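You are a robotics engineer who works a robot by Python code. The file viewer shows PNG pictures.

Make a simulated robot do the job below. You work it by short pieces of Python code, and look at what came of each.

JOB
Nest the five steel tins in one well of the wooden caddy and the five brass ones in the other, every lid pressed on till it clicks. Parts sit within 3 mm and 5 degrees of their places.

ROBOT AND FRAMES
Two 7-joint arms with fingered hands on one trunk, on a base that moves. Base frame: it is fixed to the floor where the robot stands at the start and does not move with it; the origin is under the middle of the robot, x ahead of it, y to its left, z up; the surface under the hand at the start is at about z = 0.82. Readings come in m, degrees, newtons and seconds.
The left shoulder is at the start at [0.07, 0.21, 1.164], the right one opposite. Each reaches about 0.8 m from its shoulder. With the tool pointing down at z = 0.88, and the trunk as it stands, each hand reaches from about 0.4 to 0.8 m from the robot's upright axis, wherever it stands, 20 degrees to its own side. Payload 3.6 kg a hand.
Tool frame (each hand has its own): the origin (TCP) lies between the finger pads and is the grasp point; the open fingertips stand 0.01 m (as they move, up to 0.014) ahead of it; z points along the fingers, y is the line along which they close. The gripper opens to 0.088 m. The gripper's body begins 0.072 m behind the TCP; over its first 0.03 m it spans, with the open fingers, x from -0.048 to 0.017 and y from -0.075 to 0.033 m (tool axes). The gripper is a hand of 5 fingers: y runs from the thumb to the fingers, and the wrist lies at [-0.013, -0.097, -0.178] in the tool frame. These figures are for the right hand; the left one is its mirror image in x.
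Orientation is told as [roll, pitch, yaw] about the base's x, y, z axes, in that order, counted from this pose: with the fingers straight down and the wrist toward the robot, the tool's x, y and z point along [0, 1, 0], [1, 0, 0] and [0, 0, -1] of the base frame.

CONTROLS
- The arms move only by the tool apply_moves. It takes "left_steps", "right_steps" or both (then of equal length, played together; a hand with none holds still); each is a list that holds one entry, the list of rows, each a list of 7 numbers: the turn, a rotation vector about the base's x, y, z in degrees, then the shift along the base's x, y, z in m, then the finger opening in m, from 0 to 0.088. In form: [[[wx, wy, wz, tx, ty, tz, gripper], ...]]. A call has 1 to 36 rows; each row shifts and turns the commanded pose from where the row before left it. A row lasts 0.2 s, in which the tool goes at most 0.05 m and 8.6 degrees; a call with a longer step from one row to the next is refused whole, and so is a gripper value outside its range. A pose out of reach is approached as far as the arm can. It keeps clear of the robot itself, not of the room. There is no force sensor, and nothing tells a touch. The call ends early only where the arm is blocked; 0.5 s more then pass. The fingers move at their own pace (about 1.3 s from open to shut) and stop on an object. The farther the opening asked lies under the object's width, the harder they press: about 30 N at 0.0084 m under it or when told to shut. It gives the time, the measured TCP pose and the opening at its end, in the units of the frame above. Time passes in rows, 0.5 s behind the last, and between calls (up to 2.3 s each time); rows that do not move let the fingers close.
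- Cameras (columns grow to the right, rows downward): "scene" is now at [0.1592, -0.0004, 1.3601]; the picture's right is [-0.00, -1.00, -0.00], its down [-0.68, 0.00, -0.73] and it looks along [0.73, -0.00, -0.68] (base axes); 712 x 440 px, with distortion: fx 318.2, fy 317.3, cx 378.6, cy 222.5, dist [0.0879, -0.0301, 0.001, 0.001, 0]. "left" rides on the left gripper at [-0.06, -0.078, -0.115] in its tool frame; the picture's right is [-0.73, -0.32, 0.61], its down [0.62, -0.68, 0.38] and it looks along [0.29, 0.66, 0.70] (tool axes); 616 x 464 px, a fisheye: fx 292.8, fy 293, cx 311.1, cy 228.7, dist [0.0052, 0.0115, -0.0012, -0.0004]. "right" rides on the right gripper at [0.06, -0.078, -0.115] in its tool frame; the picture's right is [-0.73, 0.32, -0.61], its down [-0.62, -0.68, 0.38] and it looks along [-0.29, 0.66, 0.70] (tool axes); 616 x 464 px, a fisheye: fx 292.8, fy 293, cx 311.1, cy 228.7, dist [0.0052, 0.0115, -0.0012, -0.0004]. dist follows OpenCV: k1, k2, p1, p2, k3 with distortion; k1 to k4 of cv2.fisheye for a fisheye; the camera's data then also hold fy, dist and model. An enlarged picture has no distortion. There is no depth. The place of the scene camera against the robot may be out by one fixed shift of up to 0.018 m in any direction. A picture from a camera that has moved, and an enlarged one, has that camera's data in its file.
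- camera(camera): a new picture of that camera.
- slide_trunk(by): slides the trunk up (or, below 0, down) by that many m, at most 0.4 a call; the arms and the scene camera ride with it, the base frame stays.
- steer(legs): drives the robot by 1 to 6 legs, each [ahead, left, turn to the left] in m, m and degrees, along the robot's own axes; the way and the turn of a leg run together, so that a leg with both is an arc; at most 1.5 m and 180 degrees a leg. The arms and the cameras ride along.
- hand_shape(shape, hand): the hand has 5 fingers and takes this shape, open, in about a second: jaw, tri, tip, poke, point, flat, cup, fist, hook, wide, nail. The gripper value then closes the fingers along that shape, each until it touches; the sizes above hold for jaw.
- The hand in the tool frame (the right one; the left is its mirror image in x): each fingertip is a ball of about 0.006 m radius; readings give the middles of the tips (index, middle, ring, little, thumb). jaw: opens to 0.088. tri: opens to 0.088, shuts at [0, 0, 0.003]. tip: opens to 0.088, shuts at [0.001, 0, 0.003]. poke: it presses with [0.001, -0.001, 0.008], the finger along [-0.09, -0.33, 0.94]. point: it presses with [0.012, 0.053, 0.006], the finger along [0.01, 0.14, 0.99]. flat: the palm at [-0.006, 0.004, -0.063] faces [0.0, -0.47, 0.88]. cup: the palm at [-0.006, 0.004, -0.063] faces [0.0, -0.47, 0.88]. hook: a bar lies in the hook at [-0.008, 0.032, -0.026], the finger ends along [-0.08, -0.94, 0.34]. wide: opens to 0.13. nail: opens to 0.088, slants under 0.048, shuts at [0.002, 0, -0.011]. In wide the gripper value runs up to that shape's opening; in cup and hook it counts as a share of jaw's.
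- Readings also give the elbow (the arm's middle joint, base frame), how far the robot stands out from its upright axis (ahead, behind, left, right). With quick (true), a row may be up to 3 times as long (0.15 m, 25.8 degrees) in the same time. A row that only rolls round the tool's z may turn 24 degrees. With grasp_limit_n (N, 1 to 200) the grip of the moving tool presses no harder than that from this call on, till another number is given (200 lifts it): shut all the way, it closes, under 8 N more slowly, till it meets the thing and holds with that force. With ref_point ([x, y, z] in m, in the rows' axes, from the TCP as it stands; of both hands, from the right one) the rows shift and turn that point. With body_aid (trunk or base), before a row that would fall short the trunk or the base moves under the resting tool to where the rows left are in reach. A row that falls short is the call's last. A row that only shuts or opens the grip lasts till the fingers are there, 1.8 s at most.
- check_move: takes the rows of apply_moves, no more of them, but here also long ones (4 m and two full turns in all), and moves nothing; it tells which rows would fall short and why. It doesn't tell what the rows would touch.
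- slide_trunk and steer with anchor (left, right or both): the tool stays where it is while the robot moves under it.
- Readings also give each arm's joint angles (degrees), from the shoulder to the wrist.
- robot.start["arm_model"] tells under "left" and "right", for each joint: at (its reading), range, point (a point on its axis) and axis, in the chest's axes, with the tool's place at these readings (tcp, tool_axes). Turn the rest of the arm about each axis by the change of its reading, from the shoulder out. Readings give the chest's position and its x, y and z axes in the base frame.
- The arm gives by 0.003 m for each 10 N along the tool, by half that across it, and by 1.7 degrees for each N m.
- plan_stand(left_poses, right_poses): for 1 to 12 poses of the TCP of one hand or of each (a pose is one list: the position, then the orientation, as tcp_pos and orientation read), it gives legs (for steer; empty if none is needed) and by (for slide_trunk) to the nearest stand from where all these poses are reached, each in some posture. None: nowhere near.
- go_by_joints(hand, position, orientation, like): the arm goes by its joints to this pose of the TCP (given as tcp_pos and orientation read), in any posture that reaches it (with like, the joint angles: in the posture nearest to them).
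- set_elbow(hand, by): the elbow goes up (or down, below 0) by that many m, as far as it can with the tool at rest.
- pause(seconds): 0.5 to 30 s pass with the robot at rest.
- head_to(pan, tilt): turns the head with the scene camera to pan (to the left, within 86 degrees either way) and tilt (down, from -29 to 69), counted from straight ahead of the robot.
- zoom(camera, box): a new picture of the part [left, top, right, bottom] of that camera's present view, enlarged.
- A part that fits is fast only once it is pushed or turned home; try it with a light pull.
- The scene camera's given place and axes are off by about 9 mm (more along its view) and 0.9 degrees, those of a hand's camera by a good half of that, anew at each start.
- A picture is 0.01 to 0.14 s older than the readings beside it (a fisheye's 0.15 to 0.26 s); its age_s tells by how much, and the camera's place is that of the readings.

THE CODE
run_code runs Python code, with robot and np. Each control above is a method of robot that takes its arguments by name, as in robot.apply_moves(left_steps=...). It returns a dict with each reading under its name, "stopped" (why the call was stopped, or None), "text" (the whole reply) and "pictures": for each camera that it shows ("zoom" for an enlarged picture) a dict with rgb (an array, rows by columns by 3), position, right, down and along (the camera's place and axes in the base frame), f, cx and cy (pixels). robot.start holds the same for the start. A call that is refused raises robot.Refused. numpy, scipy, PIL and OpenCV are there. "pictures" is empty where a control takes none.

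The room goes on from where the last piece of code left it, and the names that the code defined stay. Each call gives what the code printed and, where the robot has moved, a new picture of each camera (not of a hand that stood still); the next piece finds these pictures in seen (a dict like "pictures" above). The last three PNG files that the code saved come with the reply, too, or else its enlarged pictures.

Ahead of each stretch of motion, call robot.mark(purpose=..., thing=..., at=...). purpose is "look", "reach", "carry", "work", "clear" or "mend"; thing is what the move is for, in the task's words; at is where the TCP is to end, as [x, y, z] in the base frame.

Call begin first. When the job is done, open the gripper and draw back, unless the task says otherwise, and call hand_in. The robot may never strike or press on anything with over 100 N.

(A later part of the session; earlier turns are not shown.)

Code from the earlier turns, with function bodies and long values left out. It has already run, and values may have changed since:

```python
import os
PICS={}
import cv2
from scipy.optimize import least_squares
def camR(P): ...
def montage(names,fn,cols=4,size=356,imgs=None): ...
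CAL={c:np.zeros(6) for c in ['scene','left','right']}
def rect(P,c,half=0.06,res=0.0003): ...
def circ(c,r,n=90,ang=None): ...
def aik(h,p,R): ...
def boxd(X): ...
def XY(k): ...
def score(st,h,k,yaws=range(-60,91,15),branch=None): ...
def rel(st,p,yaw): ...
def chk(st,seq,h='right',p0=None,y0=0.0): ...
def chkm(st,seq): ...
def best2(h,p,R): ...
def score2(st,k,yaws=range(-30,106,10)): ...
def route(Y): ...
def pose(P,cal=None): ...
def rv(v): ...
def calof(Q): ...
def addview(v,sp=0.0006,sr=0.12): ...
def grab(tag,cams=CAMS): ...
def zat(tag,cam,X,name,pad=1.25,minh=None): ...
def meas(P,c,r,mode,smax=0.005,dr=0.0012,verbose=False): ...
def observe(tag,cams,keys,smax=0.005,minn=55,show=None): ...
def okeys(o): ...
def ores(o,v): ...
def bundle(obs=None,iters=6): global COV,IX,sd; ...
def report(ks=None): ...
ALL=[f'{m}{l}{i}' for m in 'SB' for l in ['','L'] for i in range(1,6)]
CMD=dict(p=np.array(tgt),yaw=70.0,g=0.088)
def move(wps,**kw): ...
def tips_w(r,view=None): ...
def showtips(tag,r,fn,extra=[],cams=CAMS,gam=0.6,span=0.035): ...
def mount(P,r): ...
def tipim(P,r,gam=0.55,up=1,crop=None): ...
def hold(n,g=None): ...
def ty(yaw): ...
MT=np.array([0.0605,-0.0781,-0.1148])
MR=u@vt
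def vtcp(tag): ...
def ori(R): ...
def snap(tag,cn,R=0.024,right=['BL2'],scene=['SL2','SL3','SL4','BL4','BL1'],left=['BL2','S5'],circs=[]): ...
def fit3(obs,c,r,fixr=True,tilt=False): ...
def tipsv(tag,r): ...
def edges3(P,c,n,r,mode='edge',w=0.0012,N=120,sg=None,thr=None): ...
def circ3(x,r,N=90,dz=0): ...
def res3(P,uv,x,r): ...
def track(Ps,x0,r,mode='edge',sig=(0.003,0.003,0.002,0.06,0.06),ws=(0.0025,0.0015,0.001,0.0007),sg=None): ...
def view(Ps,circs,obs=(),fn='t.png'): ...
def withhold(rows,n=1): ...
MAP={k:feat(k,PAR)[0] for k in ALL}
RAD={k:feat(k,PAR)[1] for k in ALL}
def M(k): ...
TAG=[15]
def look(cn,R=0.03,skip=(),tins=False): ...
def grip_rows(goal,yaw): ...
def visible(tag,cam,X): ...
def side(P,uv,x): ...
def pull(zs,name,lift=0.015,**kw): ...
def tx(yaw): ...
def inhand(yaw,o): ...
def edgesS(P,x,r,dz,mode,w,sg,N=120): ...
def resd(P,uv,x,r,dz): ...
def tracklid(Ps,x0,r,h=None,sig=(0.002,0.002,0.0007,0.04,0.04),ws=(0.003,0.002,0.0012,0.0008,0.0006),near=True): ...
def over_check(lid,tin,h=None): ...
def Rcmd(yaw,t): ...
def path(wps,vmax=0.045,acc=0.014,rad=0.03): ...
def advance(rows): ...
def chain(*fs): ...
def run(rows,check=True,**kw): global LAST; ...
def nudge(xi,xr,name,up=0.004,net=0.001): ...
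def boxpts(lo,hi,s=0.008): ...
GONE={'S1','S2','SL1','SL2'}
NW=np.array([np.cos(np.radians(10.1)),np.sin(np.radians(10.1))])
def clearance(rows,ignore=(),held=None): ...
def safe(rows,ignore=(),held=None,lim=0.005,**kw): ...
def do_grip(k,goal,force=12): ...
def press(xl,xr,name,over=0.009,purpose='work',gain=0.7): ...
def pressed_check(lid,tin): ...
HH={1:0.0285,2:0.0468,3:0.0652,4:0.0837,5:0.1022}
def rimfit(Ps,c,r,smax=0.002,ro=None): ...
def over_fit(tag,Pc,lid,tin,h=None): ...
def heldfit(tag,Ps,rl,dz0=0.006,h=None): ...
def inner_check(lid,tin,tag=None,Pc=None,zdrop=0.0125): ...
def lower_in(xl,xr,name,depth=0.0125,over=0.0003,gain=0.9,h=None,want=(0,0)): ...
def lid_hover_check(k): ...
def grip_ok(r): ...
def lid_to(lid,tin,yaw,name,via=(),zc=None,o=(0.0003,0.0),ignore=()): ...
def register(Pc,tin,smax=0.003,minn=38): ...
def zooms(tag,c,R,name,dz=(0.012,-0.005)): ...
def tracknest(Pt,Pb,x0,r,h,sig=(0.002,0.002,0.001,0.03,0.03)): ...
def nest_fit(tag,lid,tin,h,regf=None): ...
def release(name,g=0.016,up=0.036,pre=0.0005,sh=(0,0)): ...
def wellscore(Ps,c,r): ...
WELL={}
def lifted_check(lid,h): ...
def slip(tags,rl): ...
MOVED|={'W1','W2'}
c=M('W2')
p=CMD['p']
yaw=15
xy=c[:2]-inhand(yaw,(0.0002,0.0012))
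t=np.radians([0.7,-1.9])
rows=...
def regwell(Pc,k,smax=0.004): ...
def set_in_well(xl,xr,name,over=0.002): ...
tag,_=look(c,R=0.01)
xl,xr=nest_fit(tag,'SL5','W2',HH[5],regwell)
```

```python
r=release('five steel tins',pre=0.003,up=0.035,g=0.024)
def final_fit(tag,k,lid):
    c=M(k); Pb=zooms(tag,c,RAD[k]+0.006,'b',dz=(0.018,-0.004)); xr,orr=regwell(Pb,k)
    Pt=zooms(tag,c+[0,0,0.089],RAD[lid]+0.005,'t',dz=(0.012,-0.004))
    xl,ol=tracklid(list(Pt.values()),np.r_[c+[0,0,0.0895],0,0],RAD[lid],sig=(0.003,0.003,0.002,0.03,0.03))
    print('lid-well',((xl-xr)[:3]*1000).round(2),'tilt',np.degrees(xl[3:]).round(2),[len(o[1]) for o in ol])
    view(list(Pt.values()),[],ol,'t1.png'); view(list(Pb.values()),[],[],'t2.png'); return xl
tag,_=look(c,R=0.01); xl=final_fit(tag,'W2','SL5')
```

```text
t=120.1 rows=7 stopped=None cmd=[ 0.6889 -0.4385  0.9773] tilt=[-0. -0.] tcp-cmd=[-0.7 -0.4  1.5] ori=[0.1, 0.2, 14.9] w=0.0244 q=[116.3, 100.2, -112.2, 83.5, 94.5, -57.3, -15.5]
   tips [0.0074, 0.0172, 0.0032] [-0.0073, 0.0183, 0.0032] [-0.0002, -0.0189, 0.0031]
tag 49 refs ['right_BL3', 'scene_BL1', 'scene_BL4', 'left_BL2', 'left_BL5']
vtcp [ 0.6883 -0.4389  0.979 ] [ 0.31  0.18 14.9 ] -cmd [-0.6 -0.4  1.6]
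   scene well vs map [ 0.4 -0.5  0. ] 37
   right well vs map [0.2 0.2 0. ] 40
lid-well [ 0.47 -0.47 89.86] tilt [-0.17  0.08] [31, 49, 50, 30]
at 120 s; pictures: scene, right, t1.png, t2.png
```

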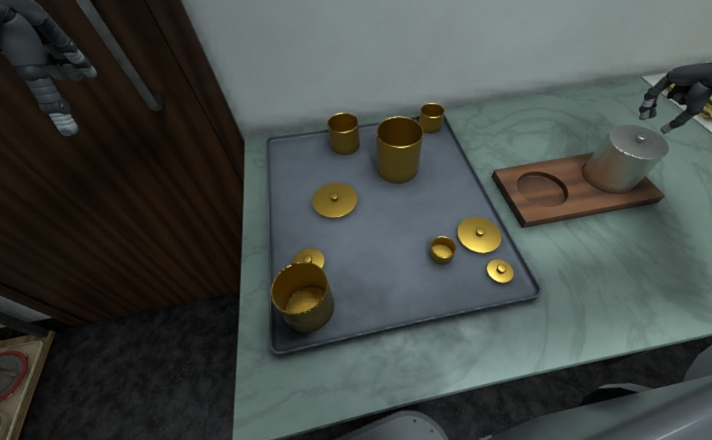

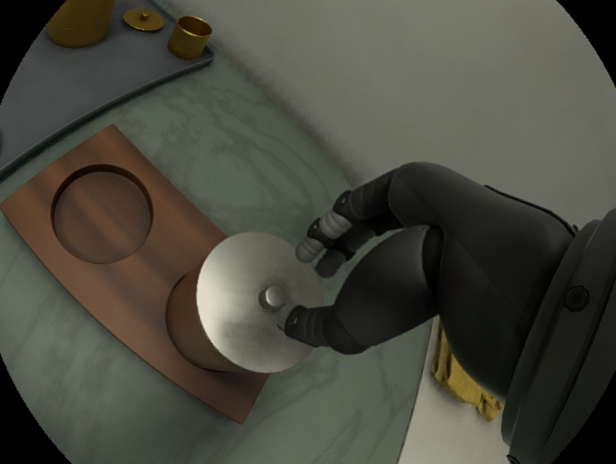

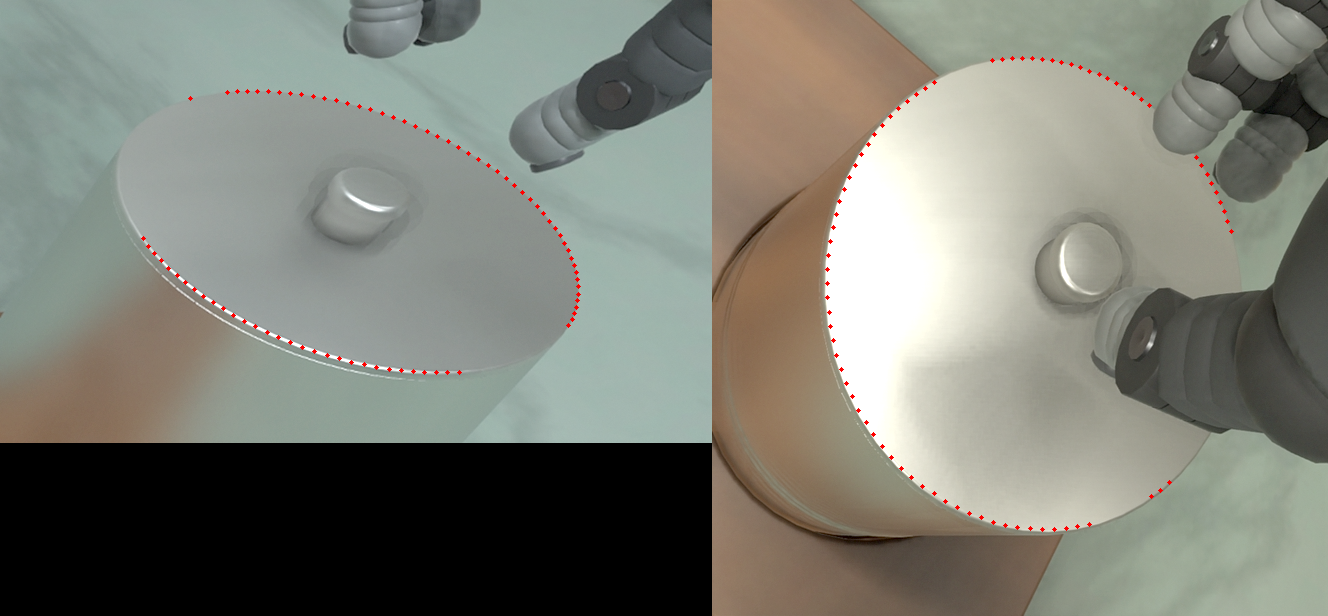

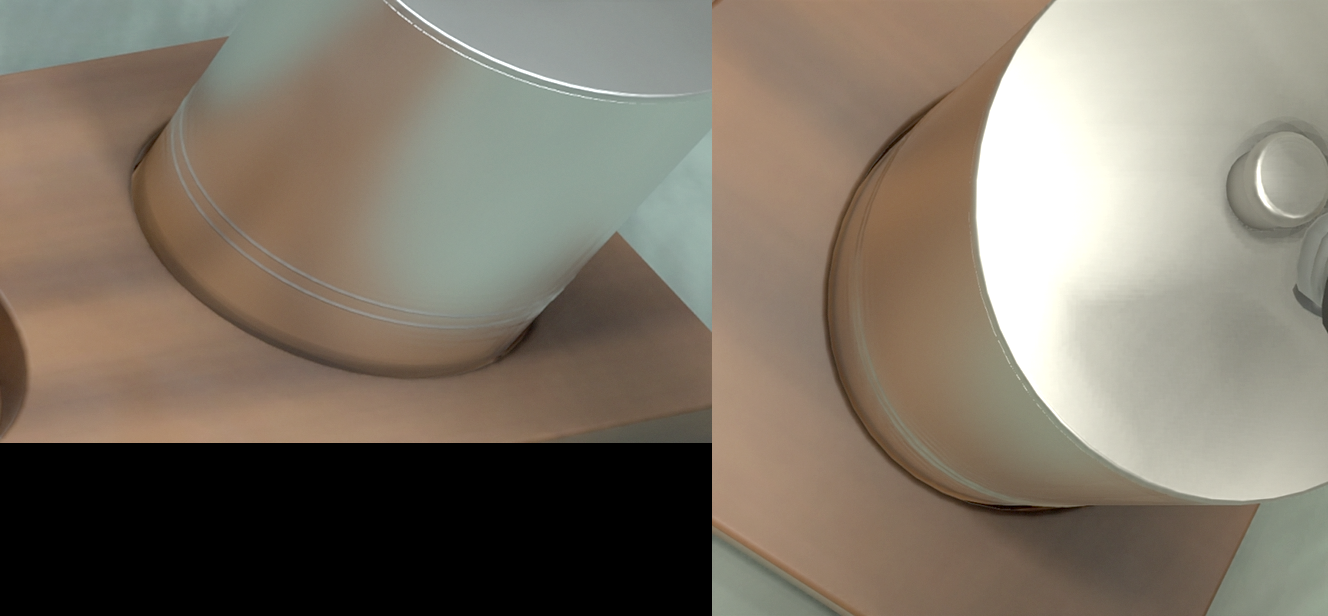

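```python
MAP['S5']=np.array([0.6908,-0.439,0.95]); MOVED|={'S5','S4'}; GONE.discard('S5')
P=zat(tag,'scene',circ(M('B1'),0.028,12),'b1',pad=1.0,minh=14); x,o=rimfit([P],np.r_[M('B1')[:2],0.8578],RAD['B1'],0.003); MAP['B1']=np.r_[x[:2],0.8578]; MOVED.add('B1')
c=M('BL1'); yaw=68; xy=c[:2]+0.001*ty(yaw)-0.0008*tx(yaw)
rows=withhold(path([(0.62,-0.35,0.975,32,0.024),(xy[0],xy[1],0.915,yaw,0.024),(xy[0],xy[1],0.863,yaw,0.024,0.02)],rad=0.035,vmax=0.045),2)
clearance(chain(lambda:rows,lambda:path([(xy[0],xy[1],0.843,yaw,0.024)])),['BL1'])
robot.mark(purpose='reach',thing='lid of the smallest brass tin',at=[float(xy[0]),float(xy[1]),0.844])
r=safe(rows,['BL1'])
goal=lid_hover_check('BL1')
```

```text
rim [ 0.528  -0.0836  0.8579] [68, 48] vs map [-1.2  0.3  0.1]
clear mm [('BL4', 12), ('S5', 19), ('B1', 43), ('B5', 201)]
clear mm [('S5', 19), ('BL4', 22), ('B1', 47), ('B5', 201)]
t=123.0 rows=14 stopped=None cmd=[ 0.4916 -0.1781  0.863 ] tilt=[ 0. -0.] tcp-cmd=[0.1 0.9 1.5] ori=[-0.1, 0.0, 67.9] w=0.0244 q=[99.2, 106.3, -125.2, 134.1, 86.4, -38.9, -28.7]
   tips [0.0074, 0.0172, 0.0032] [-0.0073, 0.0183, 0.0032] [-0.0002, -0.0189, 0.0031]
tag 50 refs ['right_BL1', 'scene_BL1', 'left_BL2', 'left_BL5']
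vtcp [ 0.4916 -0.1762  0.8641] [-0.06  0.06 68.07] -cmd [-0.1  1.9  1.1]
lid [ 0.4905 -0.1787  0.837 ] [97, 86] vs map [-0.   0.1  0. ] in tool [ 0.1 -2.7 27.1]
goal [ 0.4909 -0.1791  0.8423]
at 123 s; pictures: scene, right, t.png
```

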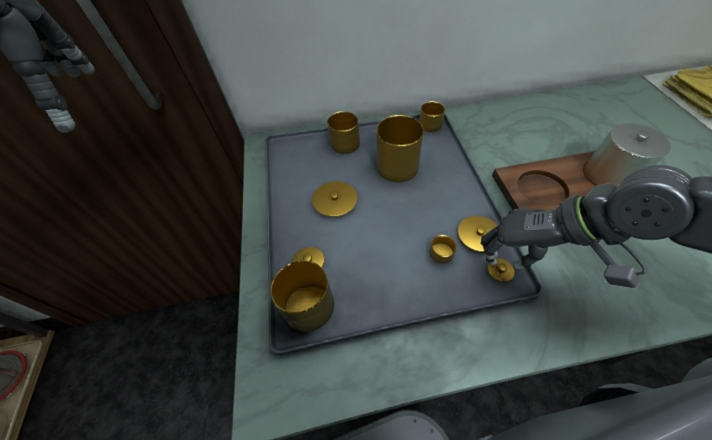

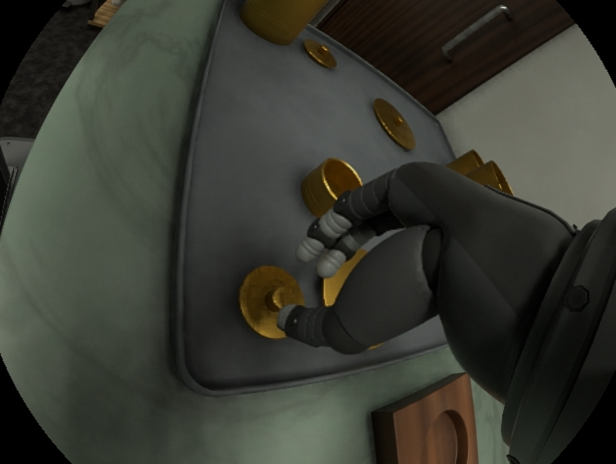

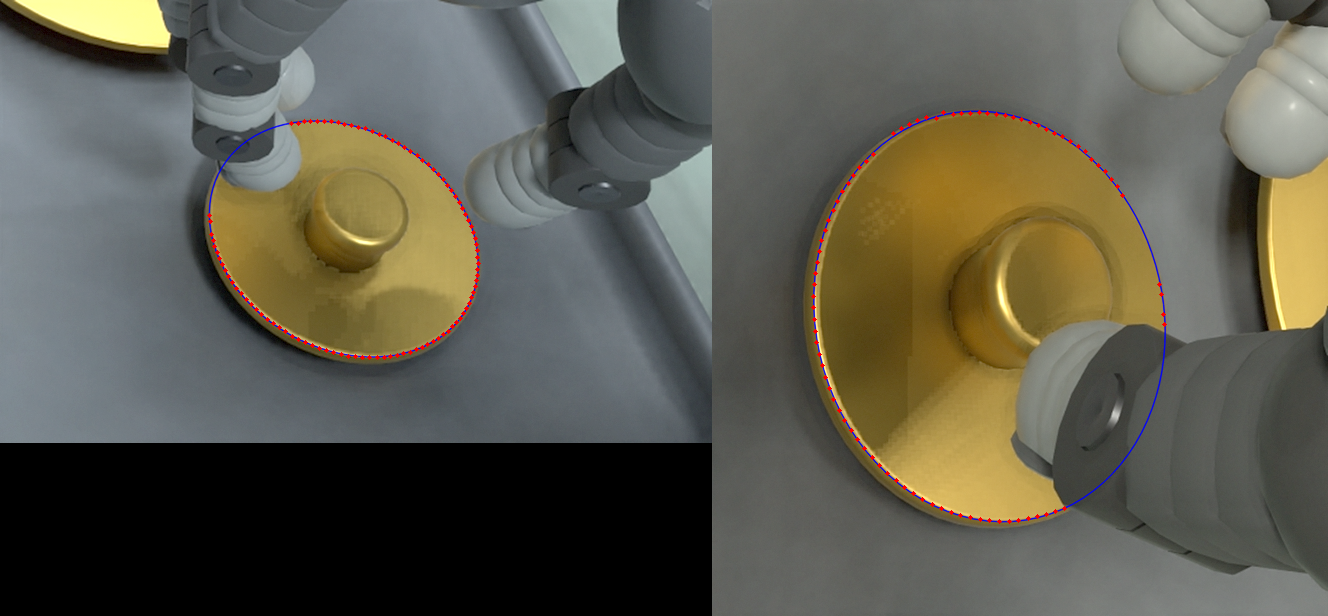

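```python
LIDS=[k for k in ALL if k[1]=='L']+['B2','B3','B5']
goal[2]=0.8428
xl=do_grip('BL1',goal,12)
assert grip_ok(LAST)
tag,Pc,xl,xr=lid_to('BL1','B1',72,'lid of the smallest brass tin')
```

```text
t=126.0 rows=6 stopped=None cmd=[ 0.4916 -0.1794  0.8428] tilt=[ 0. -0.] tcp-cmd=[-0.1  1.5  1.2] ori=[-0.1, 0.1, 67.9] w=0.008 q=[92.9, 103.0, -125.2, 131.7, 84.8, -32.4, -28.9]
   tips [0.0081, 0.0088, 0.0034] [-0.008, 0.0095, 0.0026] [0.0001, -0.01, 0.0021]
tag 51 refs ['scene_B2', 'scene_B3', 'scene_B5', 'left_BL2', 'left_BL5']
vtcp [ 0.4916 -0.1767  0.8432] [-0.03 -0.01 67.98] -cmd [0.  2.7 0.4]
lid [ 0.4905 -0.1761  0.8392] tilt [0.57 2.16] [15, 28, 31, 15] in tool [1.22 0.12 4.07]
gap 19.2
clear mm [('B1', 11), ('BL4', 12), ('B5', 126), ('BL5', 162)]
t=127.9 rows=9 stopped=None cmd=[ 0.5283 -0.0837  0.8788] tilt=[ 0. -0.] tcp-cmd=[-0.2  3.4  1.7] ori=[-0.1, 0.1, 71.9] w=0.0085 q=[92.8, 82.4, -116.8, 131.4, 76.4, -35.1, -4.2]
   tips [0.0072, 0.0098, 0.0021] [-0.008, 0.0095, 0.0026] [0.0001, -0.01, 0.0021]
tag 52 refs ['scene_B2', 'scene_B3', 'scene_B5', 'left_BL2', 'left_BL5']
vtcp [ 0.5293 -0.0818  0.8805] [ 0.03  0.08 71.86] -cmd [1.  1.9 1.7]
   scene rim vs map [-0.3 -0.4  0. ] [69, 40]
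   right rim vs map [ 0.5 -1.3  0.1] [53, 45]
   vtcp-cmd [0.1 2.8 1.6]
lid [ 0.5287 -0.0799  0.8756] tilt [-0.87 -0.21] [35, 24, 26, 17] in tool [0.11 0.98 4.77]
lid-rim [ 0.94  4.11 17.81]
at 128 s; pictures: scene, right, t.png
```

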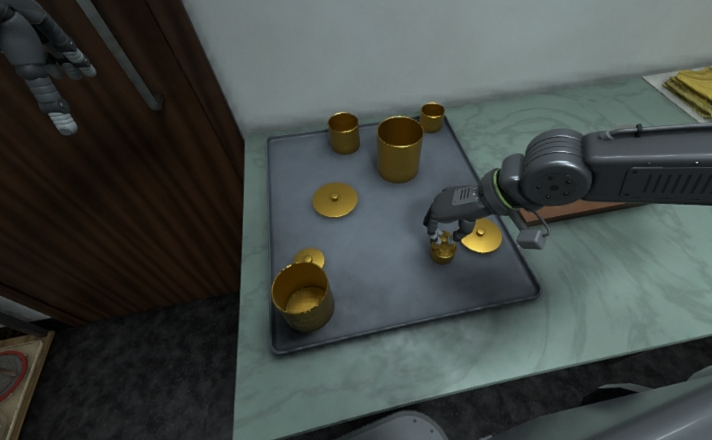

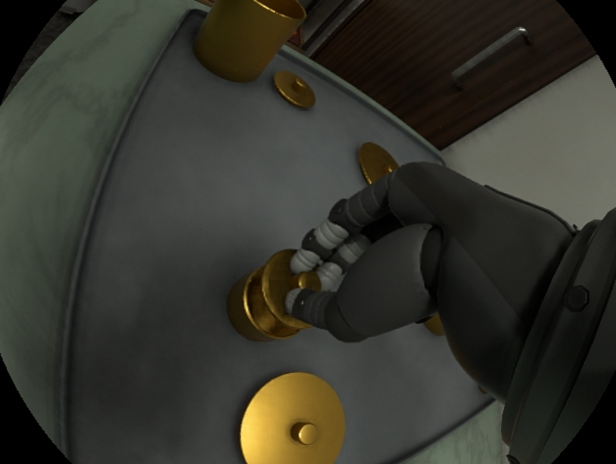

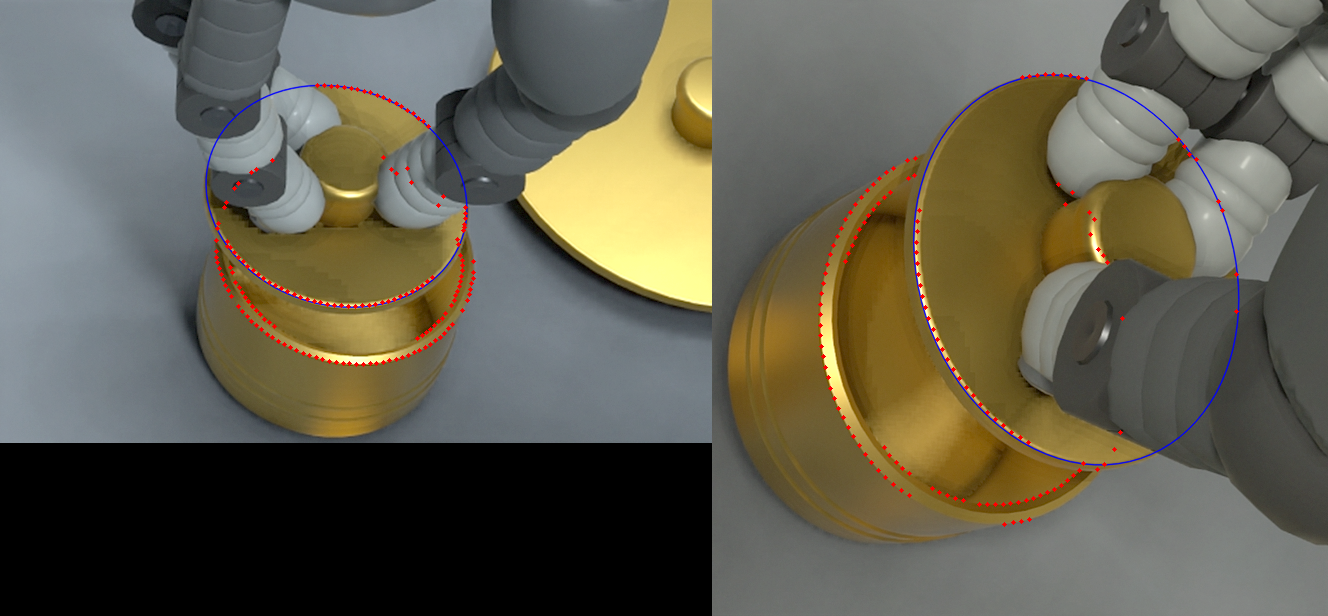

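```python
def approach2(xl,xr,lid,tin,name,left=0.0095):
    d=(xl-xr)[:3]; p=CMD['p']; yaw=CMD['yaw']; dz=d[2]-left
    r=run(withhold(path([(p[0]-d[0],p[1]-d[1],p[2]-dz,yaw,0.0,0.005)]),2))
    return over_check(lid,tin)
tag,Pc,xl,xr=approach2(xl,xr,'BL1','B1','lid of the smallest brass tin',left=0.0115)
```

```text
t=128.8 rows=4 stopped=None cmd=[ 0.5274 -0.0878  0.8725] tilt=[ 0. -0.] tcp-cmd=[-0.1  2.1  1.5] ori=[-0.1, 0.0, 71.9] w=0.009 q=[91.9, 82.9, -117.2, 131.1, 75.9, -34.1, -5.1]
   tips [0.0072, 0.0098, 0.0021] [-0.008, 0.0095, 0.0026] [-0.0009, -0.0095, 0.0016]
tag 53 refs ['scene_BL4', 'scene_B2', 'scene_B3', 'scene_B5', 'left_BL2', 'left_BL5']
vtcp [ 0.5277 -0.086   0.8742] [-0.07  0.04 71.9 ] -cmd [0.3 1.8 1.7]
   scene rim vs map [ 0.2 -0.2  0. ] [62, 39]
   right rim vs map [ 0.2 -1.5  0. ] [50, 28]
   vtcp-cmd [0.3 3.1 1.7]
lid [ 0.528  -0.084   0.8696] tilt [-0.46 -0.4 ] [34, 26, 27, 14] in tool [-0.08  0.76  4.61]
lid-rim [-0.23 -0.22 11.76]
at 129 s; pictures: scene, right, t.png
```

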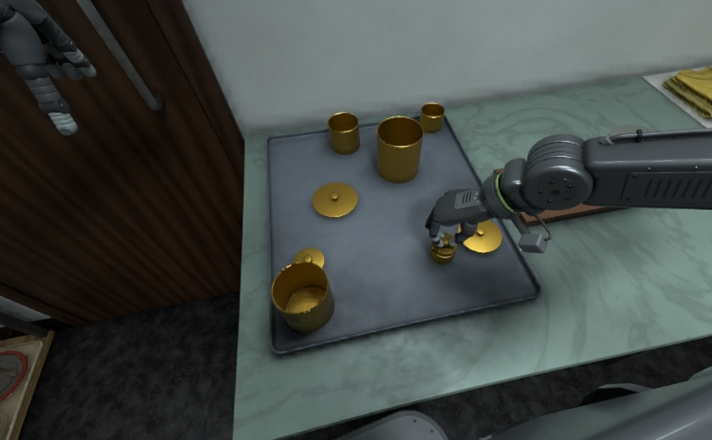

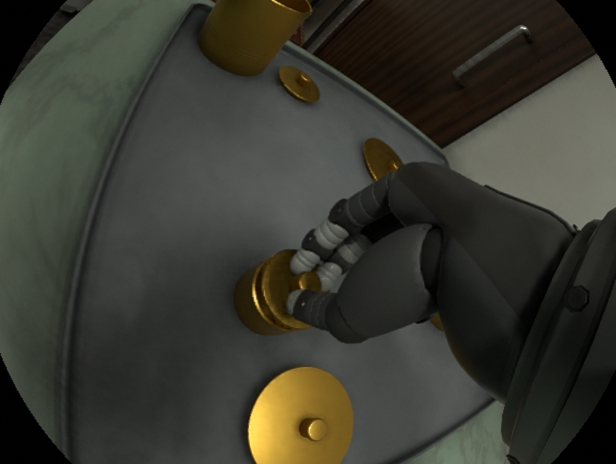

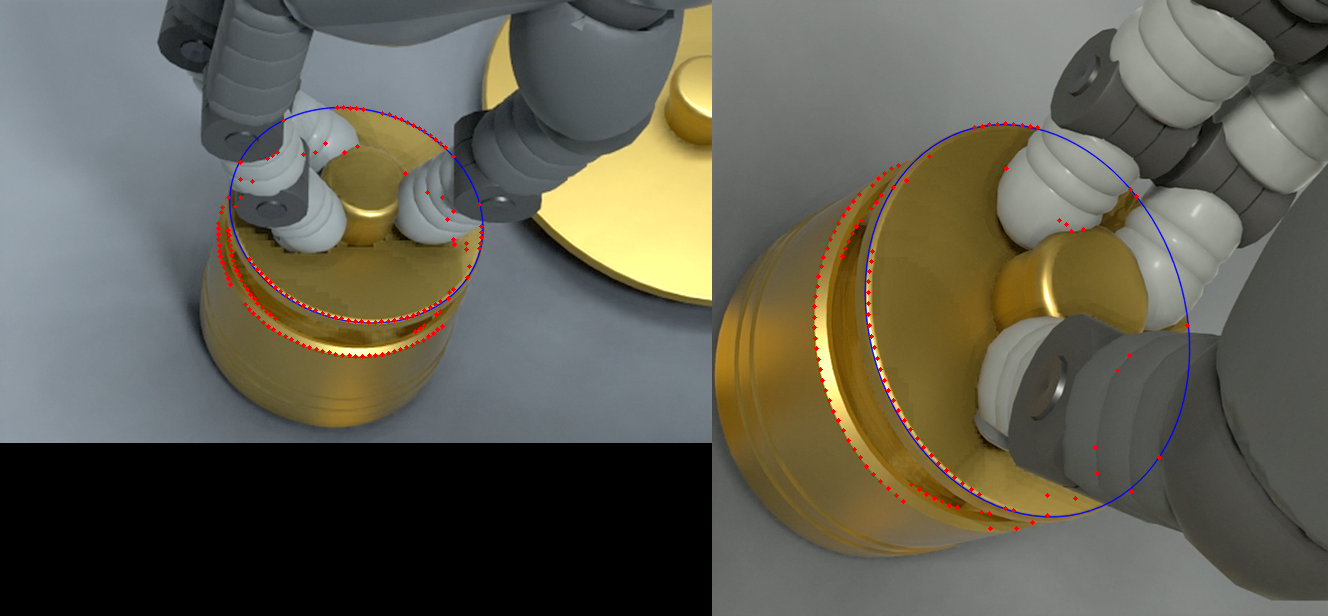

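```python
def press_pull(xl,xr,lid,tin,name,i,lift=0.013):
    zs=press(xl,xr,name); tag,Pc,x2=pressed_check(lid,tin); os.replace('t.png','t0.png')
    d=x2[:3]-M(tin)
    if not(0.0005<d[2]<0.0038 and np.hypot(*d[:2])<0.003): print('not seated?'); return None,None
    pull(zs,name,lift); tag,Pc,xl=lifted_check(lid,HH[i]); return tag,xl
tag,xl=press_pull(xl,xr,'BL1','B1','lid of the smallest brass tin',1)
```

```text
t=130.1 rows=5 stopped=None cmd=[ 0.5276 -0.0876  0.8537] tilt=[ 0. -0.] tcp-cmd=[-0.5  2.9 11.5] ori=[-0.3, 0.0, 71.9] w=0.0101 q=[90.2, 81.9, -117.6, 129.9, 74.0, -32.3, -4.5]
   tips [0.0068, 0.0084, 0.0029] [-0.008, 0.0095, 0.0026] [-0.0009, -0.0095, 0.0016]
seat z 0.8627241407515676
tag 54 refs ['scene_B2', 'scene_B3', 'scene_B5', 'left_BL2', 'left_BL5']
vtcp [ 0.5281 -0.0845  0.8634] [-0.34  0.05 71.95] -cmd [0.5 3.1 9.7]
lid [ 0.5285 -0.0842  0.8588] tilt [0.64 0.01] [11, 20, 25, 15] in tool [-0.21  0.36  4.62]
lid-rim [ 0.43 -0.66  0.97]
t=131.3 rows=4 stopped=None cmd=[ 0.5276 -0.0876  0.8757] tilt=[ 0. -0.] tcp-cmd=[-0.4 -0.   1.3] ori=[-0.1, 0.1, 71.9] w=0.0091 q=[91.5, 83.8, -115.9, 131.6, 76.8, -35.0, -5.9]
   tips [0.0071, 0.0084, 0.0032] [-0.008, 0.0095, 0.0026] [-0.0001, -0.0095, 0.0021]
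tag 55 refs ['scene_BL4', 'scene_B2', 'scene_B3', 'scene_B5', 'left_BL2', 'left_BL5']
vtcp [ 0.5269 -0.0874  0.8775] [-0.07  0.04 71.85] -cmd [-0.7  0.2  1.8]
lid [ 0.5276 -0.0861  0.8721] tilt [-0.51 -0.62] [33, 11, 24, 19, 45, 28] in tool [-0.24  1.37  5.43]
at 131 s; pictures: scene, right, t0.png, t1.png, t2.png
```

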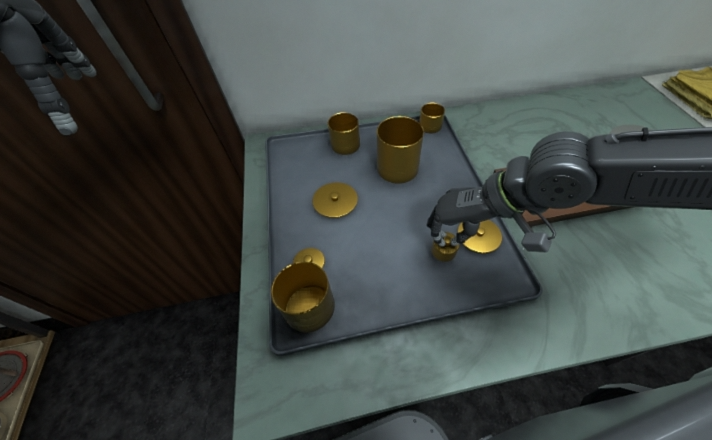

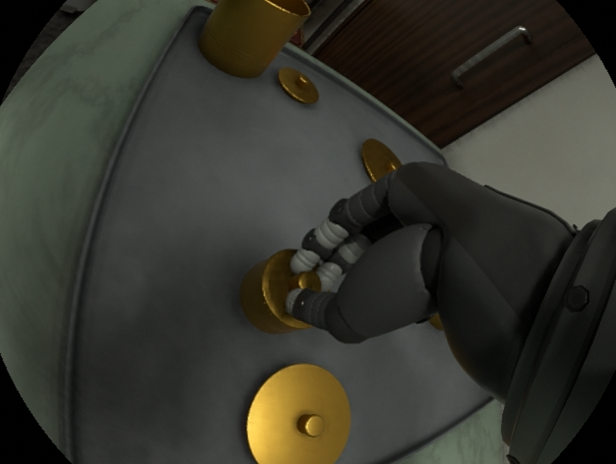

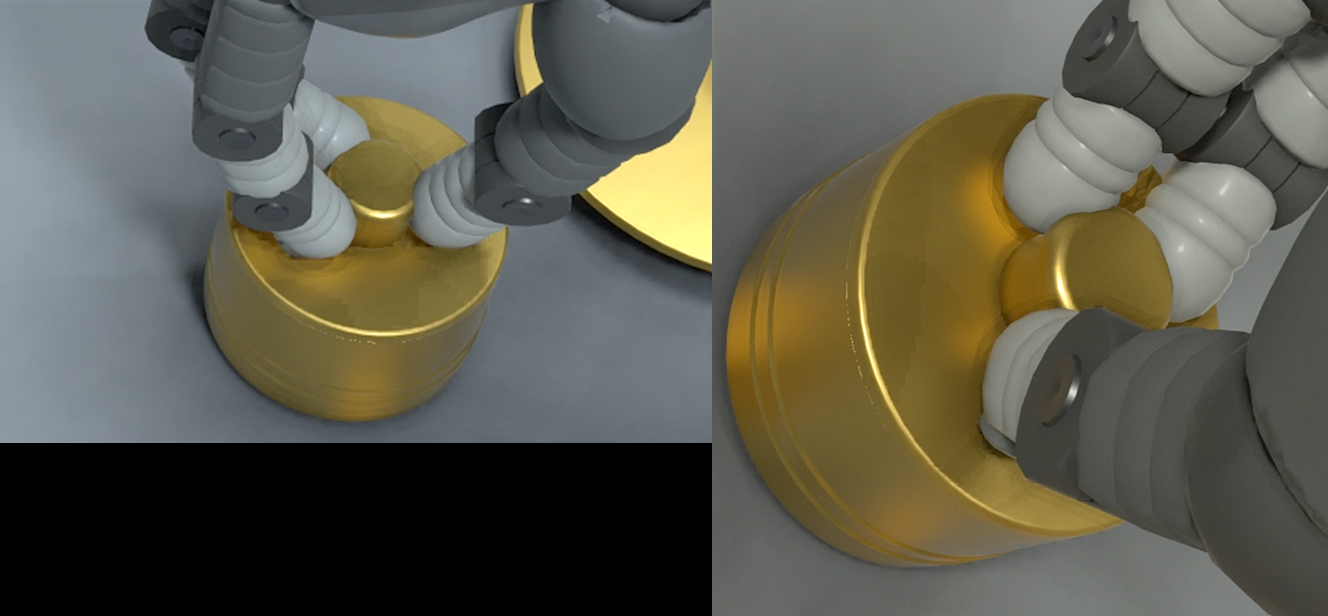

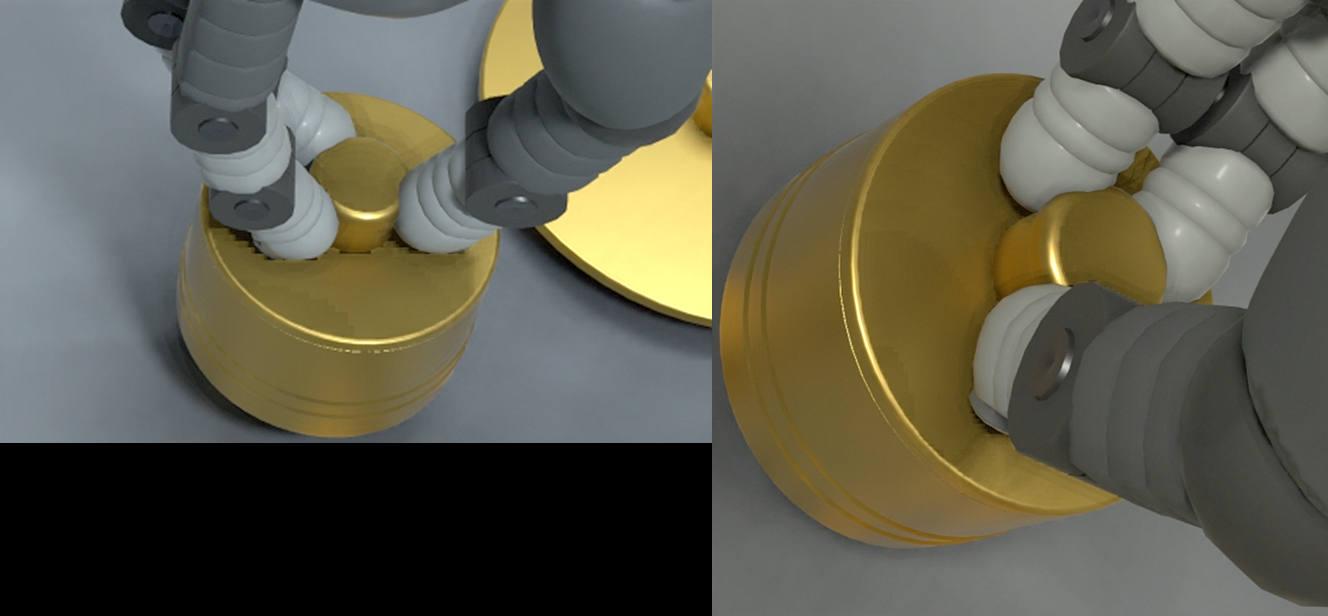

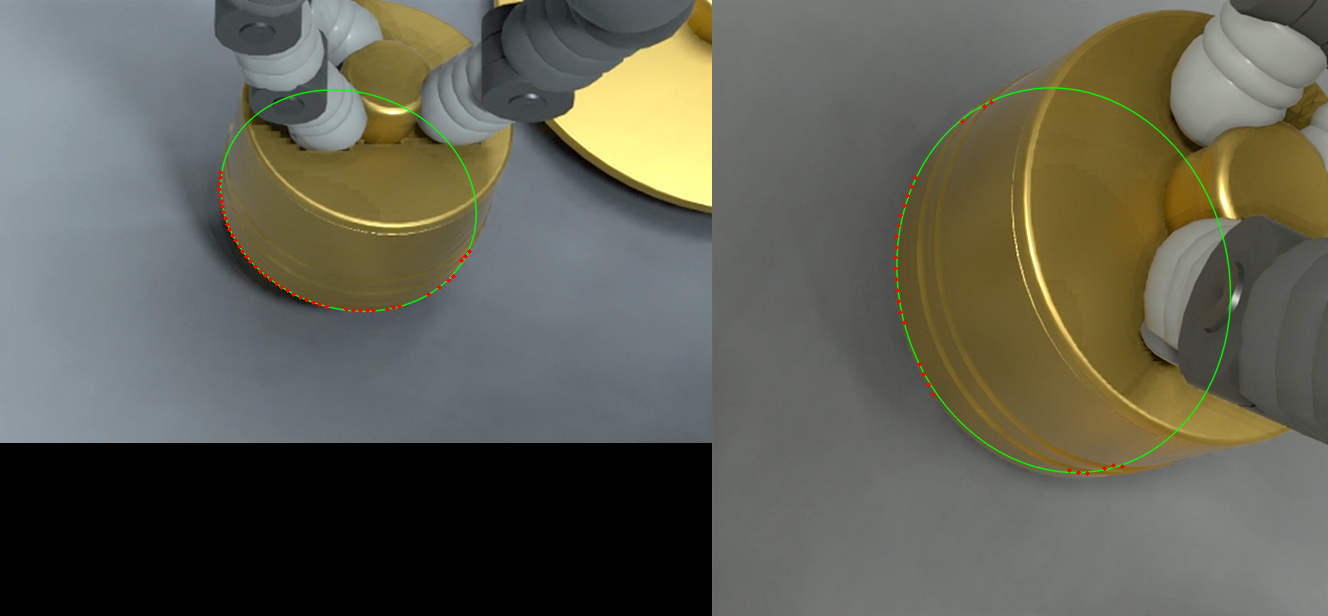

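```python
ims=[]
for n in ['49_right','42_right','41_right',f'{TAG[0]}_scene']:
    A=rect(PICS[n],np.array([0.92,-0.11,0.829]),0.12,0.0005); A=(255*np.clip(A/200.,0,1)**0.7).astype(np.uint8).copy()
    for d,col in [(0.90,(255,0,0)),(0.92,(0,0,255))]:
        pts_=[]
        for y in (-0.23,0.01):
            x=(d-NW[1]*y)/NW[0]; pts_.append((int(round(240-(y+0.11)/0.0005)),int(round(240-(x-0.92)/0.0005))))
        cv2.line(A,pts_[0],pts_[1],col,1)
    ims.append(A)
montage(['49','42','41','scene'],'t.png',cols=4,size=481,imgs=ims); print(M('B2'),M('B2')[:2]@NW,M('BL3'),M('BL3')[:2]@NW,M('B3')[:2]@NW)
```

```text
[ 0.8913 -0.1089  0.8752] 0.8583539155365125 [ 0.8579 -0.0246  0.837 ] 0.8403156246574915 0.8339770062311922
at 131 s; pictures: t.png
```

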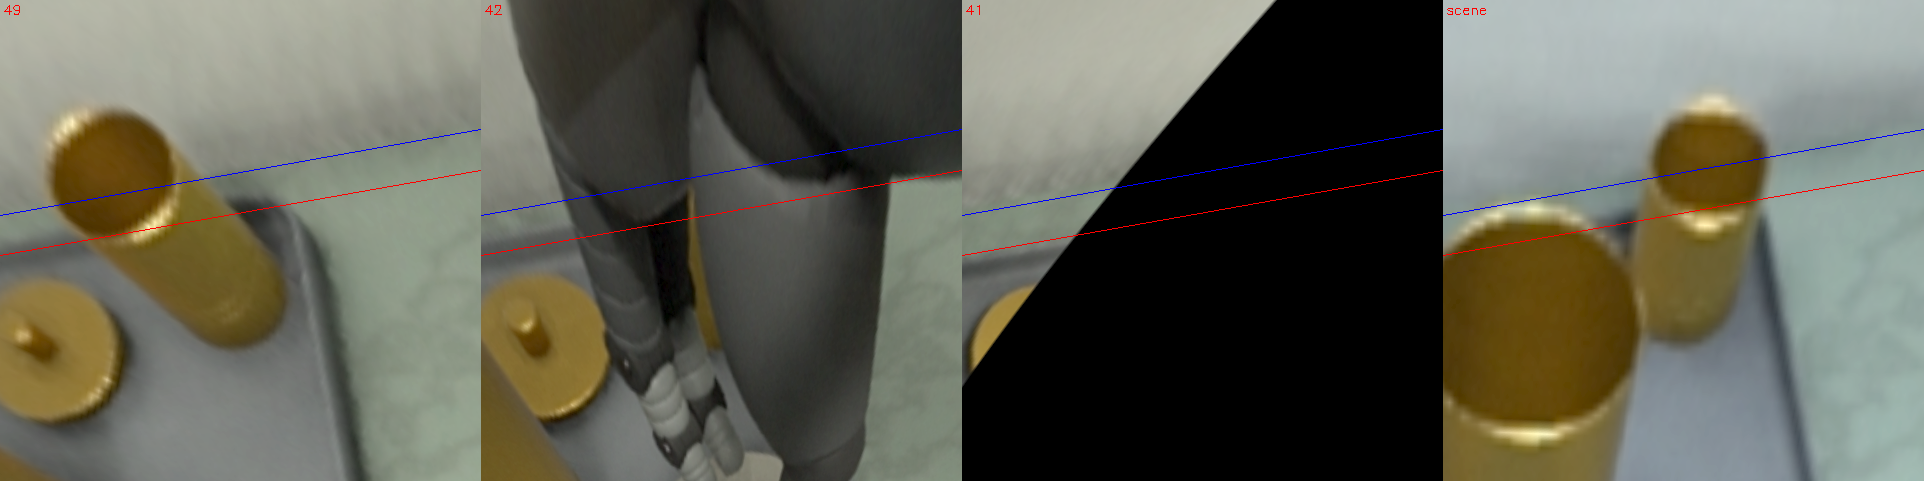

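```python
import inspect
GONE.add('B1')
print(CMD, TAG, GONE, MOVED, LIDS)
names=[k for k,v in globals().items() if callable(v) and getattr(v,'__module__',None)==globals().get('__name__') and not k.startswith('_')]
print(names)
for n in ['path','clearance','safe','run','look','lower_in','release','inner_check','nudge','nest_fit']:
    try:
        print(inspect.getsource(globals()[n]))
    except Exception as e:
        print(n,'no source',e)
```

```text
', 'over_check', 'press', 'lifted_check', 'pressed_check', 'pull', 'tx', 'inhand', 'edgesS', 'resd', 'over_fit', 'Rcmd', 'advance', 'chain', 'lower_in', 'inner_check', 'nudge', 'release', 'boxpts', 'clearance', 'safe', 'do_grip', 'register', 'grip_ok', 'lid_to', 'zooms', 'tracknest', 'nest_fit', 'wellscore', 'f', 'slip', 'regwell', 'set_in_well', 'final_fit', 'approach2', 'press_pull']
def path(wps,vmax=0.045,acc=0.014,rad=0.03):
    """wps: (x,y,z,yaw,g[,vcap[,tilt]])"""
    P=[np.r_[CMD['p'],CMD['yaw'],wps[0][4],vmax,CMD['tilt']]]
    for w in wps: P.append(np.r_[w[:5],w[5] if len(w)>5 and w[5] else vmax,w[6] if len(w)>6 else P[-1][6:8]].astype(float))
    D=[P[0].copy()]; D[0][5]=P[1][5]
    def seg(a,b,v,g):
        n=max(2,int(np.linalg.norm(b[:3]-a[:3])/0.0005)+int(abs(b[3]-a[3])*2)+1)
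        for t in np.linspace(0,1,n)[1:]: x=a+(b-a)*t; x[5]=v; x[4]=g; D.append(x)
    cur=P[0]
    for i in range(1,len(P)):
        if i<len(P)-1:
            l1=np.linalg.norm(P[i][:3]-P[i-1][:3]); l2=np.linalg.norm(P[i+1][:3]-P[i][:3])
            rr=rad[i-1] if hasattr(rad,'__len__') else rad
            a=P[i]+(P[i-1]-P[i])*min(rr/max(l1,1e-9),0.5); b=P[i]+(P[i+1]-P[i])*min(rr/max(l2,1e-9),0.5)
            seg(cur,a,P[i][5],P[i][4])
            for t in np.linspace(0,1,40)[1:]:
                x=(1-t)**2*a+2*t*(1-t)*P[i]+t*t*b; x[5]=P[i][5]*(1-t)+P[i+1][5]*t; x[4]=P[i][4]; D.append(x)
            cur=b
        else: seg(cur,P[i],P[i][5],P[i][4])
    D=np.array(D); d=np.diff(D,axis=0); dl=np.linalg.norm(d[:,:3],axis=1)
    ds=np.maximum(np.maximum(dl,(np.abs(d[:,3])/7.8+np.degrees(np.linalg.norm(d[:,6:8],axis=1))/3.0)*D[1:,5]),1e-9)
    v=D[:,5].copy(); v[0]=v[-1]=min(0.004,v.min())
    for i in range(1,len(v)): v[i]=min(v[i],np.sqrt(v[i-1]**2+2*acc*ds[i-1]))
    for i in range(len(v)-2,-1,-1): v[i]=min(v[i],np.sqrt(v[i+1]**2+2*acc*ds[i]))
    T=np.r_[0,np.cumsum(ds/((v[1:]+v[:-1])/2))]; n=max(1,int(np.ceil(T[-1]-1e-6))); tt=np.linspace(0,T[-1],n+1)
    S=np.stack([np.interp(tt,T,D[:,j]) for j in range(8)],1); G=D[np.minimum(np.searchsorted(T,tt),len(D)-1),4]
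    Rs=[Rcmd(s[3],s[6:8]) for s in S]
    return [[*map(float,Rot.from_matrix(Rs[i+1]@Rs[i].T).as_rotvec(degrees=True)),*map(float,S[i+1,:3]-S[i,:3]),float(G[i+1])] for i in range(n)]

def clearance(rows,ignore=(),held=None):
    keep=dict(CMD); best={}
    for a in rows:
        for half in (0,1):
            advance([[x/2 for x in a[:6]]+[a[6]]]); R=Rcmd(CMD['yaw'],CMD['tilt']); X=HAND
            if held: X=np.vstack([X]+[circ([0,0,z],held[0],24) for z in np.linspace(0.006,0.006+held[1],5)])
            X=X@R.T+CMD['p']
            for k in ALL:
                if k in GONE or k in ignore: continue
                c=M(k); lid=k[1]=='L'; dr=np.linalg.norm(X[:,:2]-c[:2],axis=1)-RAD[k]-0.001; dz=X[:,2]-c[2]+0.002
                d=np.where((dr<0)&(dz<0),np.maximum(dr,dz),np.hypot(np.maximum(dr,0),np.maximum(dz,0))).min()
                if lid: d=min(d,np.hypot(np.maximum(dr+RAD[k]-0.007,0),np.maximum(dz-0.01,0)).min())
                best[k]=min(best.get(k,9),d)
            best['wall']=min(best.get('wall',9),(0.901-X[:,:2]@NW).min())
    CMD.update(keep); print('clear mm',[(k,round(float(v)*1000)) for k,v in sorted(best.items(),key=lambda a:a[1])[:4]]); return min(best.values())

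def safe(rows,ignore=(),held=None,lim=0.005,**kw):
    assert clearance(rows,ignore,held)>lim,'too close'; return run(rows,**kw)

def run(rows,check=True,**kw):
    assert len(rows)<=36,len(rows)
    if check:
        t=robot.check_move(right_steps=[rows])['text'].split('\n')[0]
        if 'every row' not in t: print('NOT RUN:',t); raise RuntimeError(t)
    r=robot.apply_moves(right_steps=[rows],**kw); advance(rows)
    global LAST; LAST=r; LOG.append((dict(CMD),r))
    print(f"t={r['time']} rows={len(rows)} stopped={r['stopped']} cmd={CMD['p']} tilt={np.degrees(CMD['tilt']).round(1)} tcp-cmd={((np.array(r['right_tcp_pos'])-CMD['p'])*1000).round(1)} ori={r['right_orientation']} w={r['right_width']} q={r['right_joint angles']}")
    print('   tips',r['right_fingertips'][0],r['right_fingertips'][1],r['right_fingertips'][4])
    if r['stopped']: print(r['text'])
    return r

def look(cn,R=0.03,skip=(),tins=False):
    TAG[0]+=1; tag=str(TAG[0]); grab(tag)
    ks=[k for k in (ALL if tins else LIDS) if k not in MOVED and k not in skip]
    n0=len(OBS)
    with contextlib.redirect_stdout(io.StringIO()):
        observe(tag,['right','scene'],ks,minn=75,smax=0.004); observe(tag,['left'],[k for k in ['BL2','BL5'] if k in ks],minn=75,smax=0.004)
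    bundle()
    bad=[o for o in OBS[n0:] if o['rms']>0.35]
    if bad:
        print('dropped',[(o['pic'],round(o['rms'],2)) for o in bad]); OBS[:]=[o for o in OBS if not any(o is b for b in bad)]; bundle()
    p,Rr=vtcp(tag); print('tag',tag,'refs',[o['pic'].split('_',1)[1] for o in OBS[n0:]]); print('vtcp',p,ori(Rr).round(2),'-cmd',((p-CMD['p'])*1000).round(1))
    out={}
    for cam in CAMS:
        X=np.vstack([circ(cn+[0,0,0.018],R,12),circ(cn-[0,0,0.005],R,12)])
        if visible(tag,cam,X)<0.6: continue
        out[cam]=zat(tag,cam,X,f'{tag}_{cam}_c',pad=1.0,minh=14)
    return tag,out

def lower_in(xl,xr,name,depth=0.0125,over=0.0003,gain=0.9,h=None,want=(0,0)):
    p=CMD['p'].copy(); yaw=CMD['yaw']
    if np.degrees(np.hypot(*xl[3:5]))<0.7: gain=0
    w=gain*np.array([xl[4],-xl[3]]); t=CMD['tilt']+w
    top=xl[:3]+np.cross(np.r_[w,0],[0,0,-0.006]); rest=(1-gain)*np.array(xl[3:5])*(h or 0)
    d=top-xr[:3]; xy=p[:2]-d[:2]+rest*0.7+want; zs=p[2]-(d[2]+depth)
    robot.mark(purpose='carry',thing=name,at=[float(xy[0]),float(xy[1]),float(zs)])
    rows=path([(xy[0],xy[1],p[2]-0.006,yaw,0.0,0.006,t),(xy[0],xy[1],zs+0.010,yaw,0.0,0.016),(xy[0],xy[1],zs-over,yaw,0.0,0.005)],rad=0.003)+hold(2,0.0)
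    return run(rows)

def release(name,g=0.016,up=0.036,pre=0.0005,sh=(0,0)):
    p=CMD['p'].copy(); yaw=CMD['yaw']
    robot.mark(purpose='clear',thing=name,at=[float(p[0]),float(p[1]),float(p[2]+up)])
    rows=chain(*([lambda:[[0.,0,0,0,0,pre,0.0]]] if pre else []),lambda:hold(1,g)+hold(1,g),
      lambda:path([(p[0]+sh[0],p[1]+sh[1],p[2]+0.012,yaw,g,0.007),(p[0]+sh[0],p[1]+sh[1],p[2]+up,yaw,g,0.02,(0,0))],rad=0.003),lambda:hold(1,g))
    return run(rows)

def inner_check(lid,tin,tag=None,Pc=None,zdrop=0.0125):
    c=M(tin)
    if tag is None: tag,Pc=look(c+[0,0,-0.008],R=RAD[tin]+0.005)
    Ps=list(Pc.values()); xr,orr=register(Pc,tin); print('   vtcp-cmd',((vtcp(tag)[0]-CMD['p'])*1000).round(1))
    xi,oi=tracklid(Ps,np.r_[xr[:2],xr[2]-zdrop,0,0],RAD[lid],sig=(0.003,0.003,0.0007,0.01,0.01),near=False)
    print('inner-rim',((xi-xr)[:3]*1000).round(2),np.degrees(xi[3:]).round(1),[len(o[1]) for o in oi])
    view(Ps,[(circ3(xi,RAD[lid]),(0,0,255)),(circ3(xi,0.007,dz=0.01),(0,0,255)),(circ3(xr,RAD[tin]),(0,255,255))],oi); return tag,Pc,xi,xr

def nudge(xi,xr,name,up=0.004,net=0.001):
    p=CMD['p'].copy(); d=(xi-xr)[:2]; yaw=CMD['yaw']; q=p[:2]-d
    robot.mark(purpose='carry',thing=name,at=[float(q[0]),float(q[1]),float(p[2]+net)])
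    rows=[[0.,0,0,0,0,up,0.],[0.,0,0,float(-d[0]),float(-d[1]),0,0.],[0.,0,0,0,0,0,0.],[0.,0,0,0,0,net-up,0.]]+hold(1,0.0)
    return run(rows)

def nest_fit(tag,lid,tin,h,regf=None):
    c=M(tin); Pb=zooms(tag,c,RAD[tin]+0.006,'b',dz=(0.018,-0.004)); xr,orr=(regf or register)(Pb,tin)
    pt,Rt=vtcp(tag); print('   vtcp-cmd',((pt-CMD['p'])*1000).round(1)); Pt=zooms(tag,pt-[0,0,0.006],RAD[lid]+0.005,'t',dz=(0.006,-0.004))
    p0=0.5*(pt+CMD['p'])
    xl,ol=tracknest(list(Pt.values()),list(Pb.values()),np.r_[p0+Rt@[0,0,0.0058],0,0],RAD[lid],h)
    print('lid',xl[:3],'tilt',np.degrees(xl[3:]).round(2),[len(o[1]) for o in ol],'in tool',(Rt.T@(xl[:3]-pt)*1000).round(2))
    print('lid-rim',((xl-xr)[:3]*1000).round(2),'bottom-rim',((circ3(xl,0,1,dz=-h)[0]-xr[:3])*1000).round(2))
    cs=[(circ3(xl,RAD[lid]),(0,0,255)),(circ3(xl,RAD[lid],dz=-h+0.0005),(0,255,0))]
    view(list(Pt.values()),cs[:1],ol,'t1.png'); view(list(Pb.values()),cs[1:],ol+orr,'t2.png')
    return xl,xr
at 131 s; pictures: none, as the robot has not moved
```

```python
from PIL import Image
a=robot.camera(camera='scene')['pictures']['scene']['rgb']; Image.fromarray(a).resize((1424,880),Image.LANCZOS).save('ov.png')
a=robot.camera(camera='right')['pictures']['right']['rgb']; Image.fromarray(a).resize((1232,928),Image.LANCZOS).save('ov2.png')
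for k in ALL: print(k,M(k).round(4),round(float(M(k)[:2]@NW),3), k in GONE)
```

```text
S1 [0.6506 0.2119 0.8585] 0.678 True
S2 [ 0.6654 -0.1265  0.8763] 0.633 True
S3 [ 0.462  -0.0969  0.8938] 0.438 True
S4 [0.4581 0.0285 0.9135] 0.456 True
S5 [ 0.6908 -0.439   0.95  ] 0.603 False
SL1 [0.5864 0.201  0.8379] 0.613 True
SL2 [ 0.5837 -0.0578  0.8379] 0.565 True
SL3 [ 0.6562 -0.0374  0.837 ] 0.639 True
SL4 [0.5505 0.0635 0.837 ] 0.553 True
SL5 [ 0.761  -0.1233  0.837 ] 0.728 True
B1 [ 0.528  -0.0836  0.8578] 0.505 True
B2 [ 0.8913 -0.1089  0.8752] 0.858 False
B3 [0.8297 0.0976 0.8939] 0.834 False
B4 [0.437  0.1443 0.9127] 0.456 False
B5 [ 0.7494 -0.0197  0.9311] 0.734 False
BL1 [ 0.4905 -0.1788  0.837 ] 0.452 True
BL2 [0.5183 0.154  0.837 ] 0.537 False
BL3 [ 0.8579 -0.0246  0.837 ] 0.84 False
BL4 [ 0.5665 -0.1596  0.837 ] 0.53 False
BL5 [0.6607 0.1143 0.837 ] 0.67 False
at 131 s; pictures: ov.png, ov2.png
```

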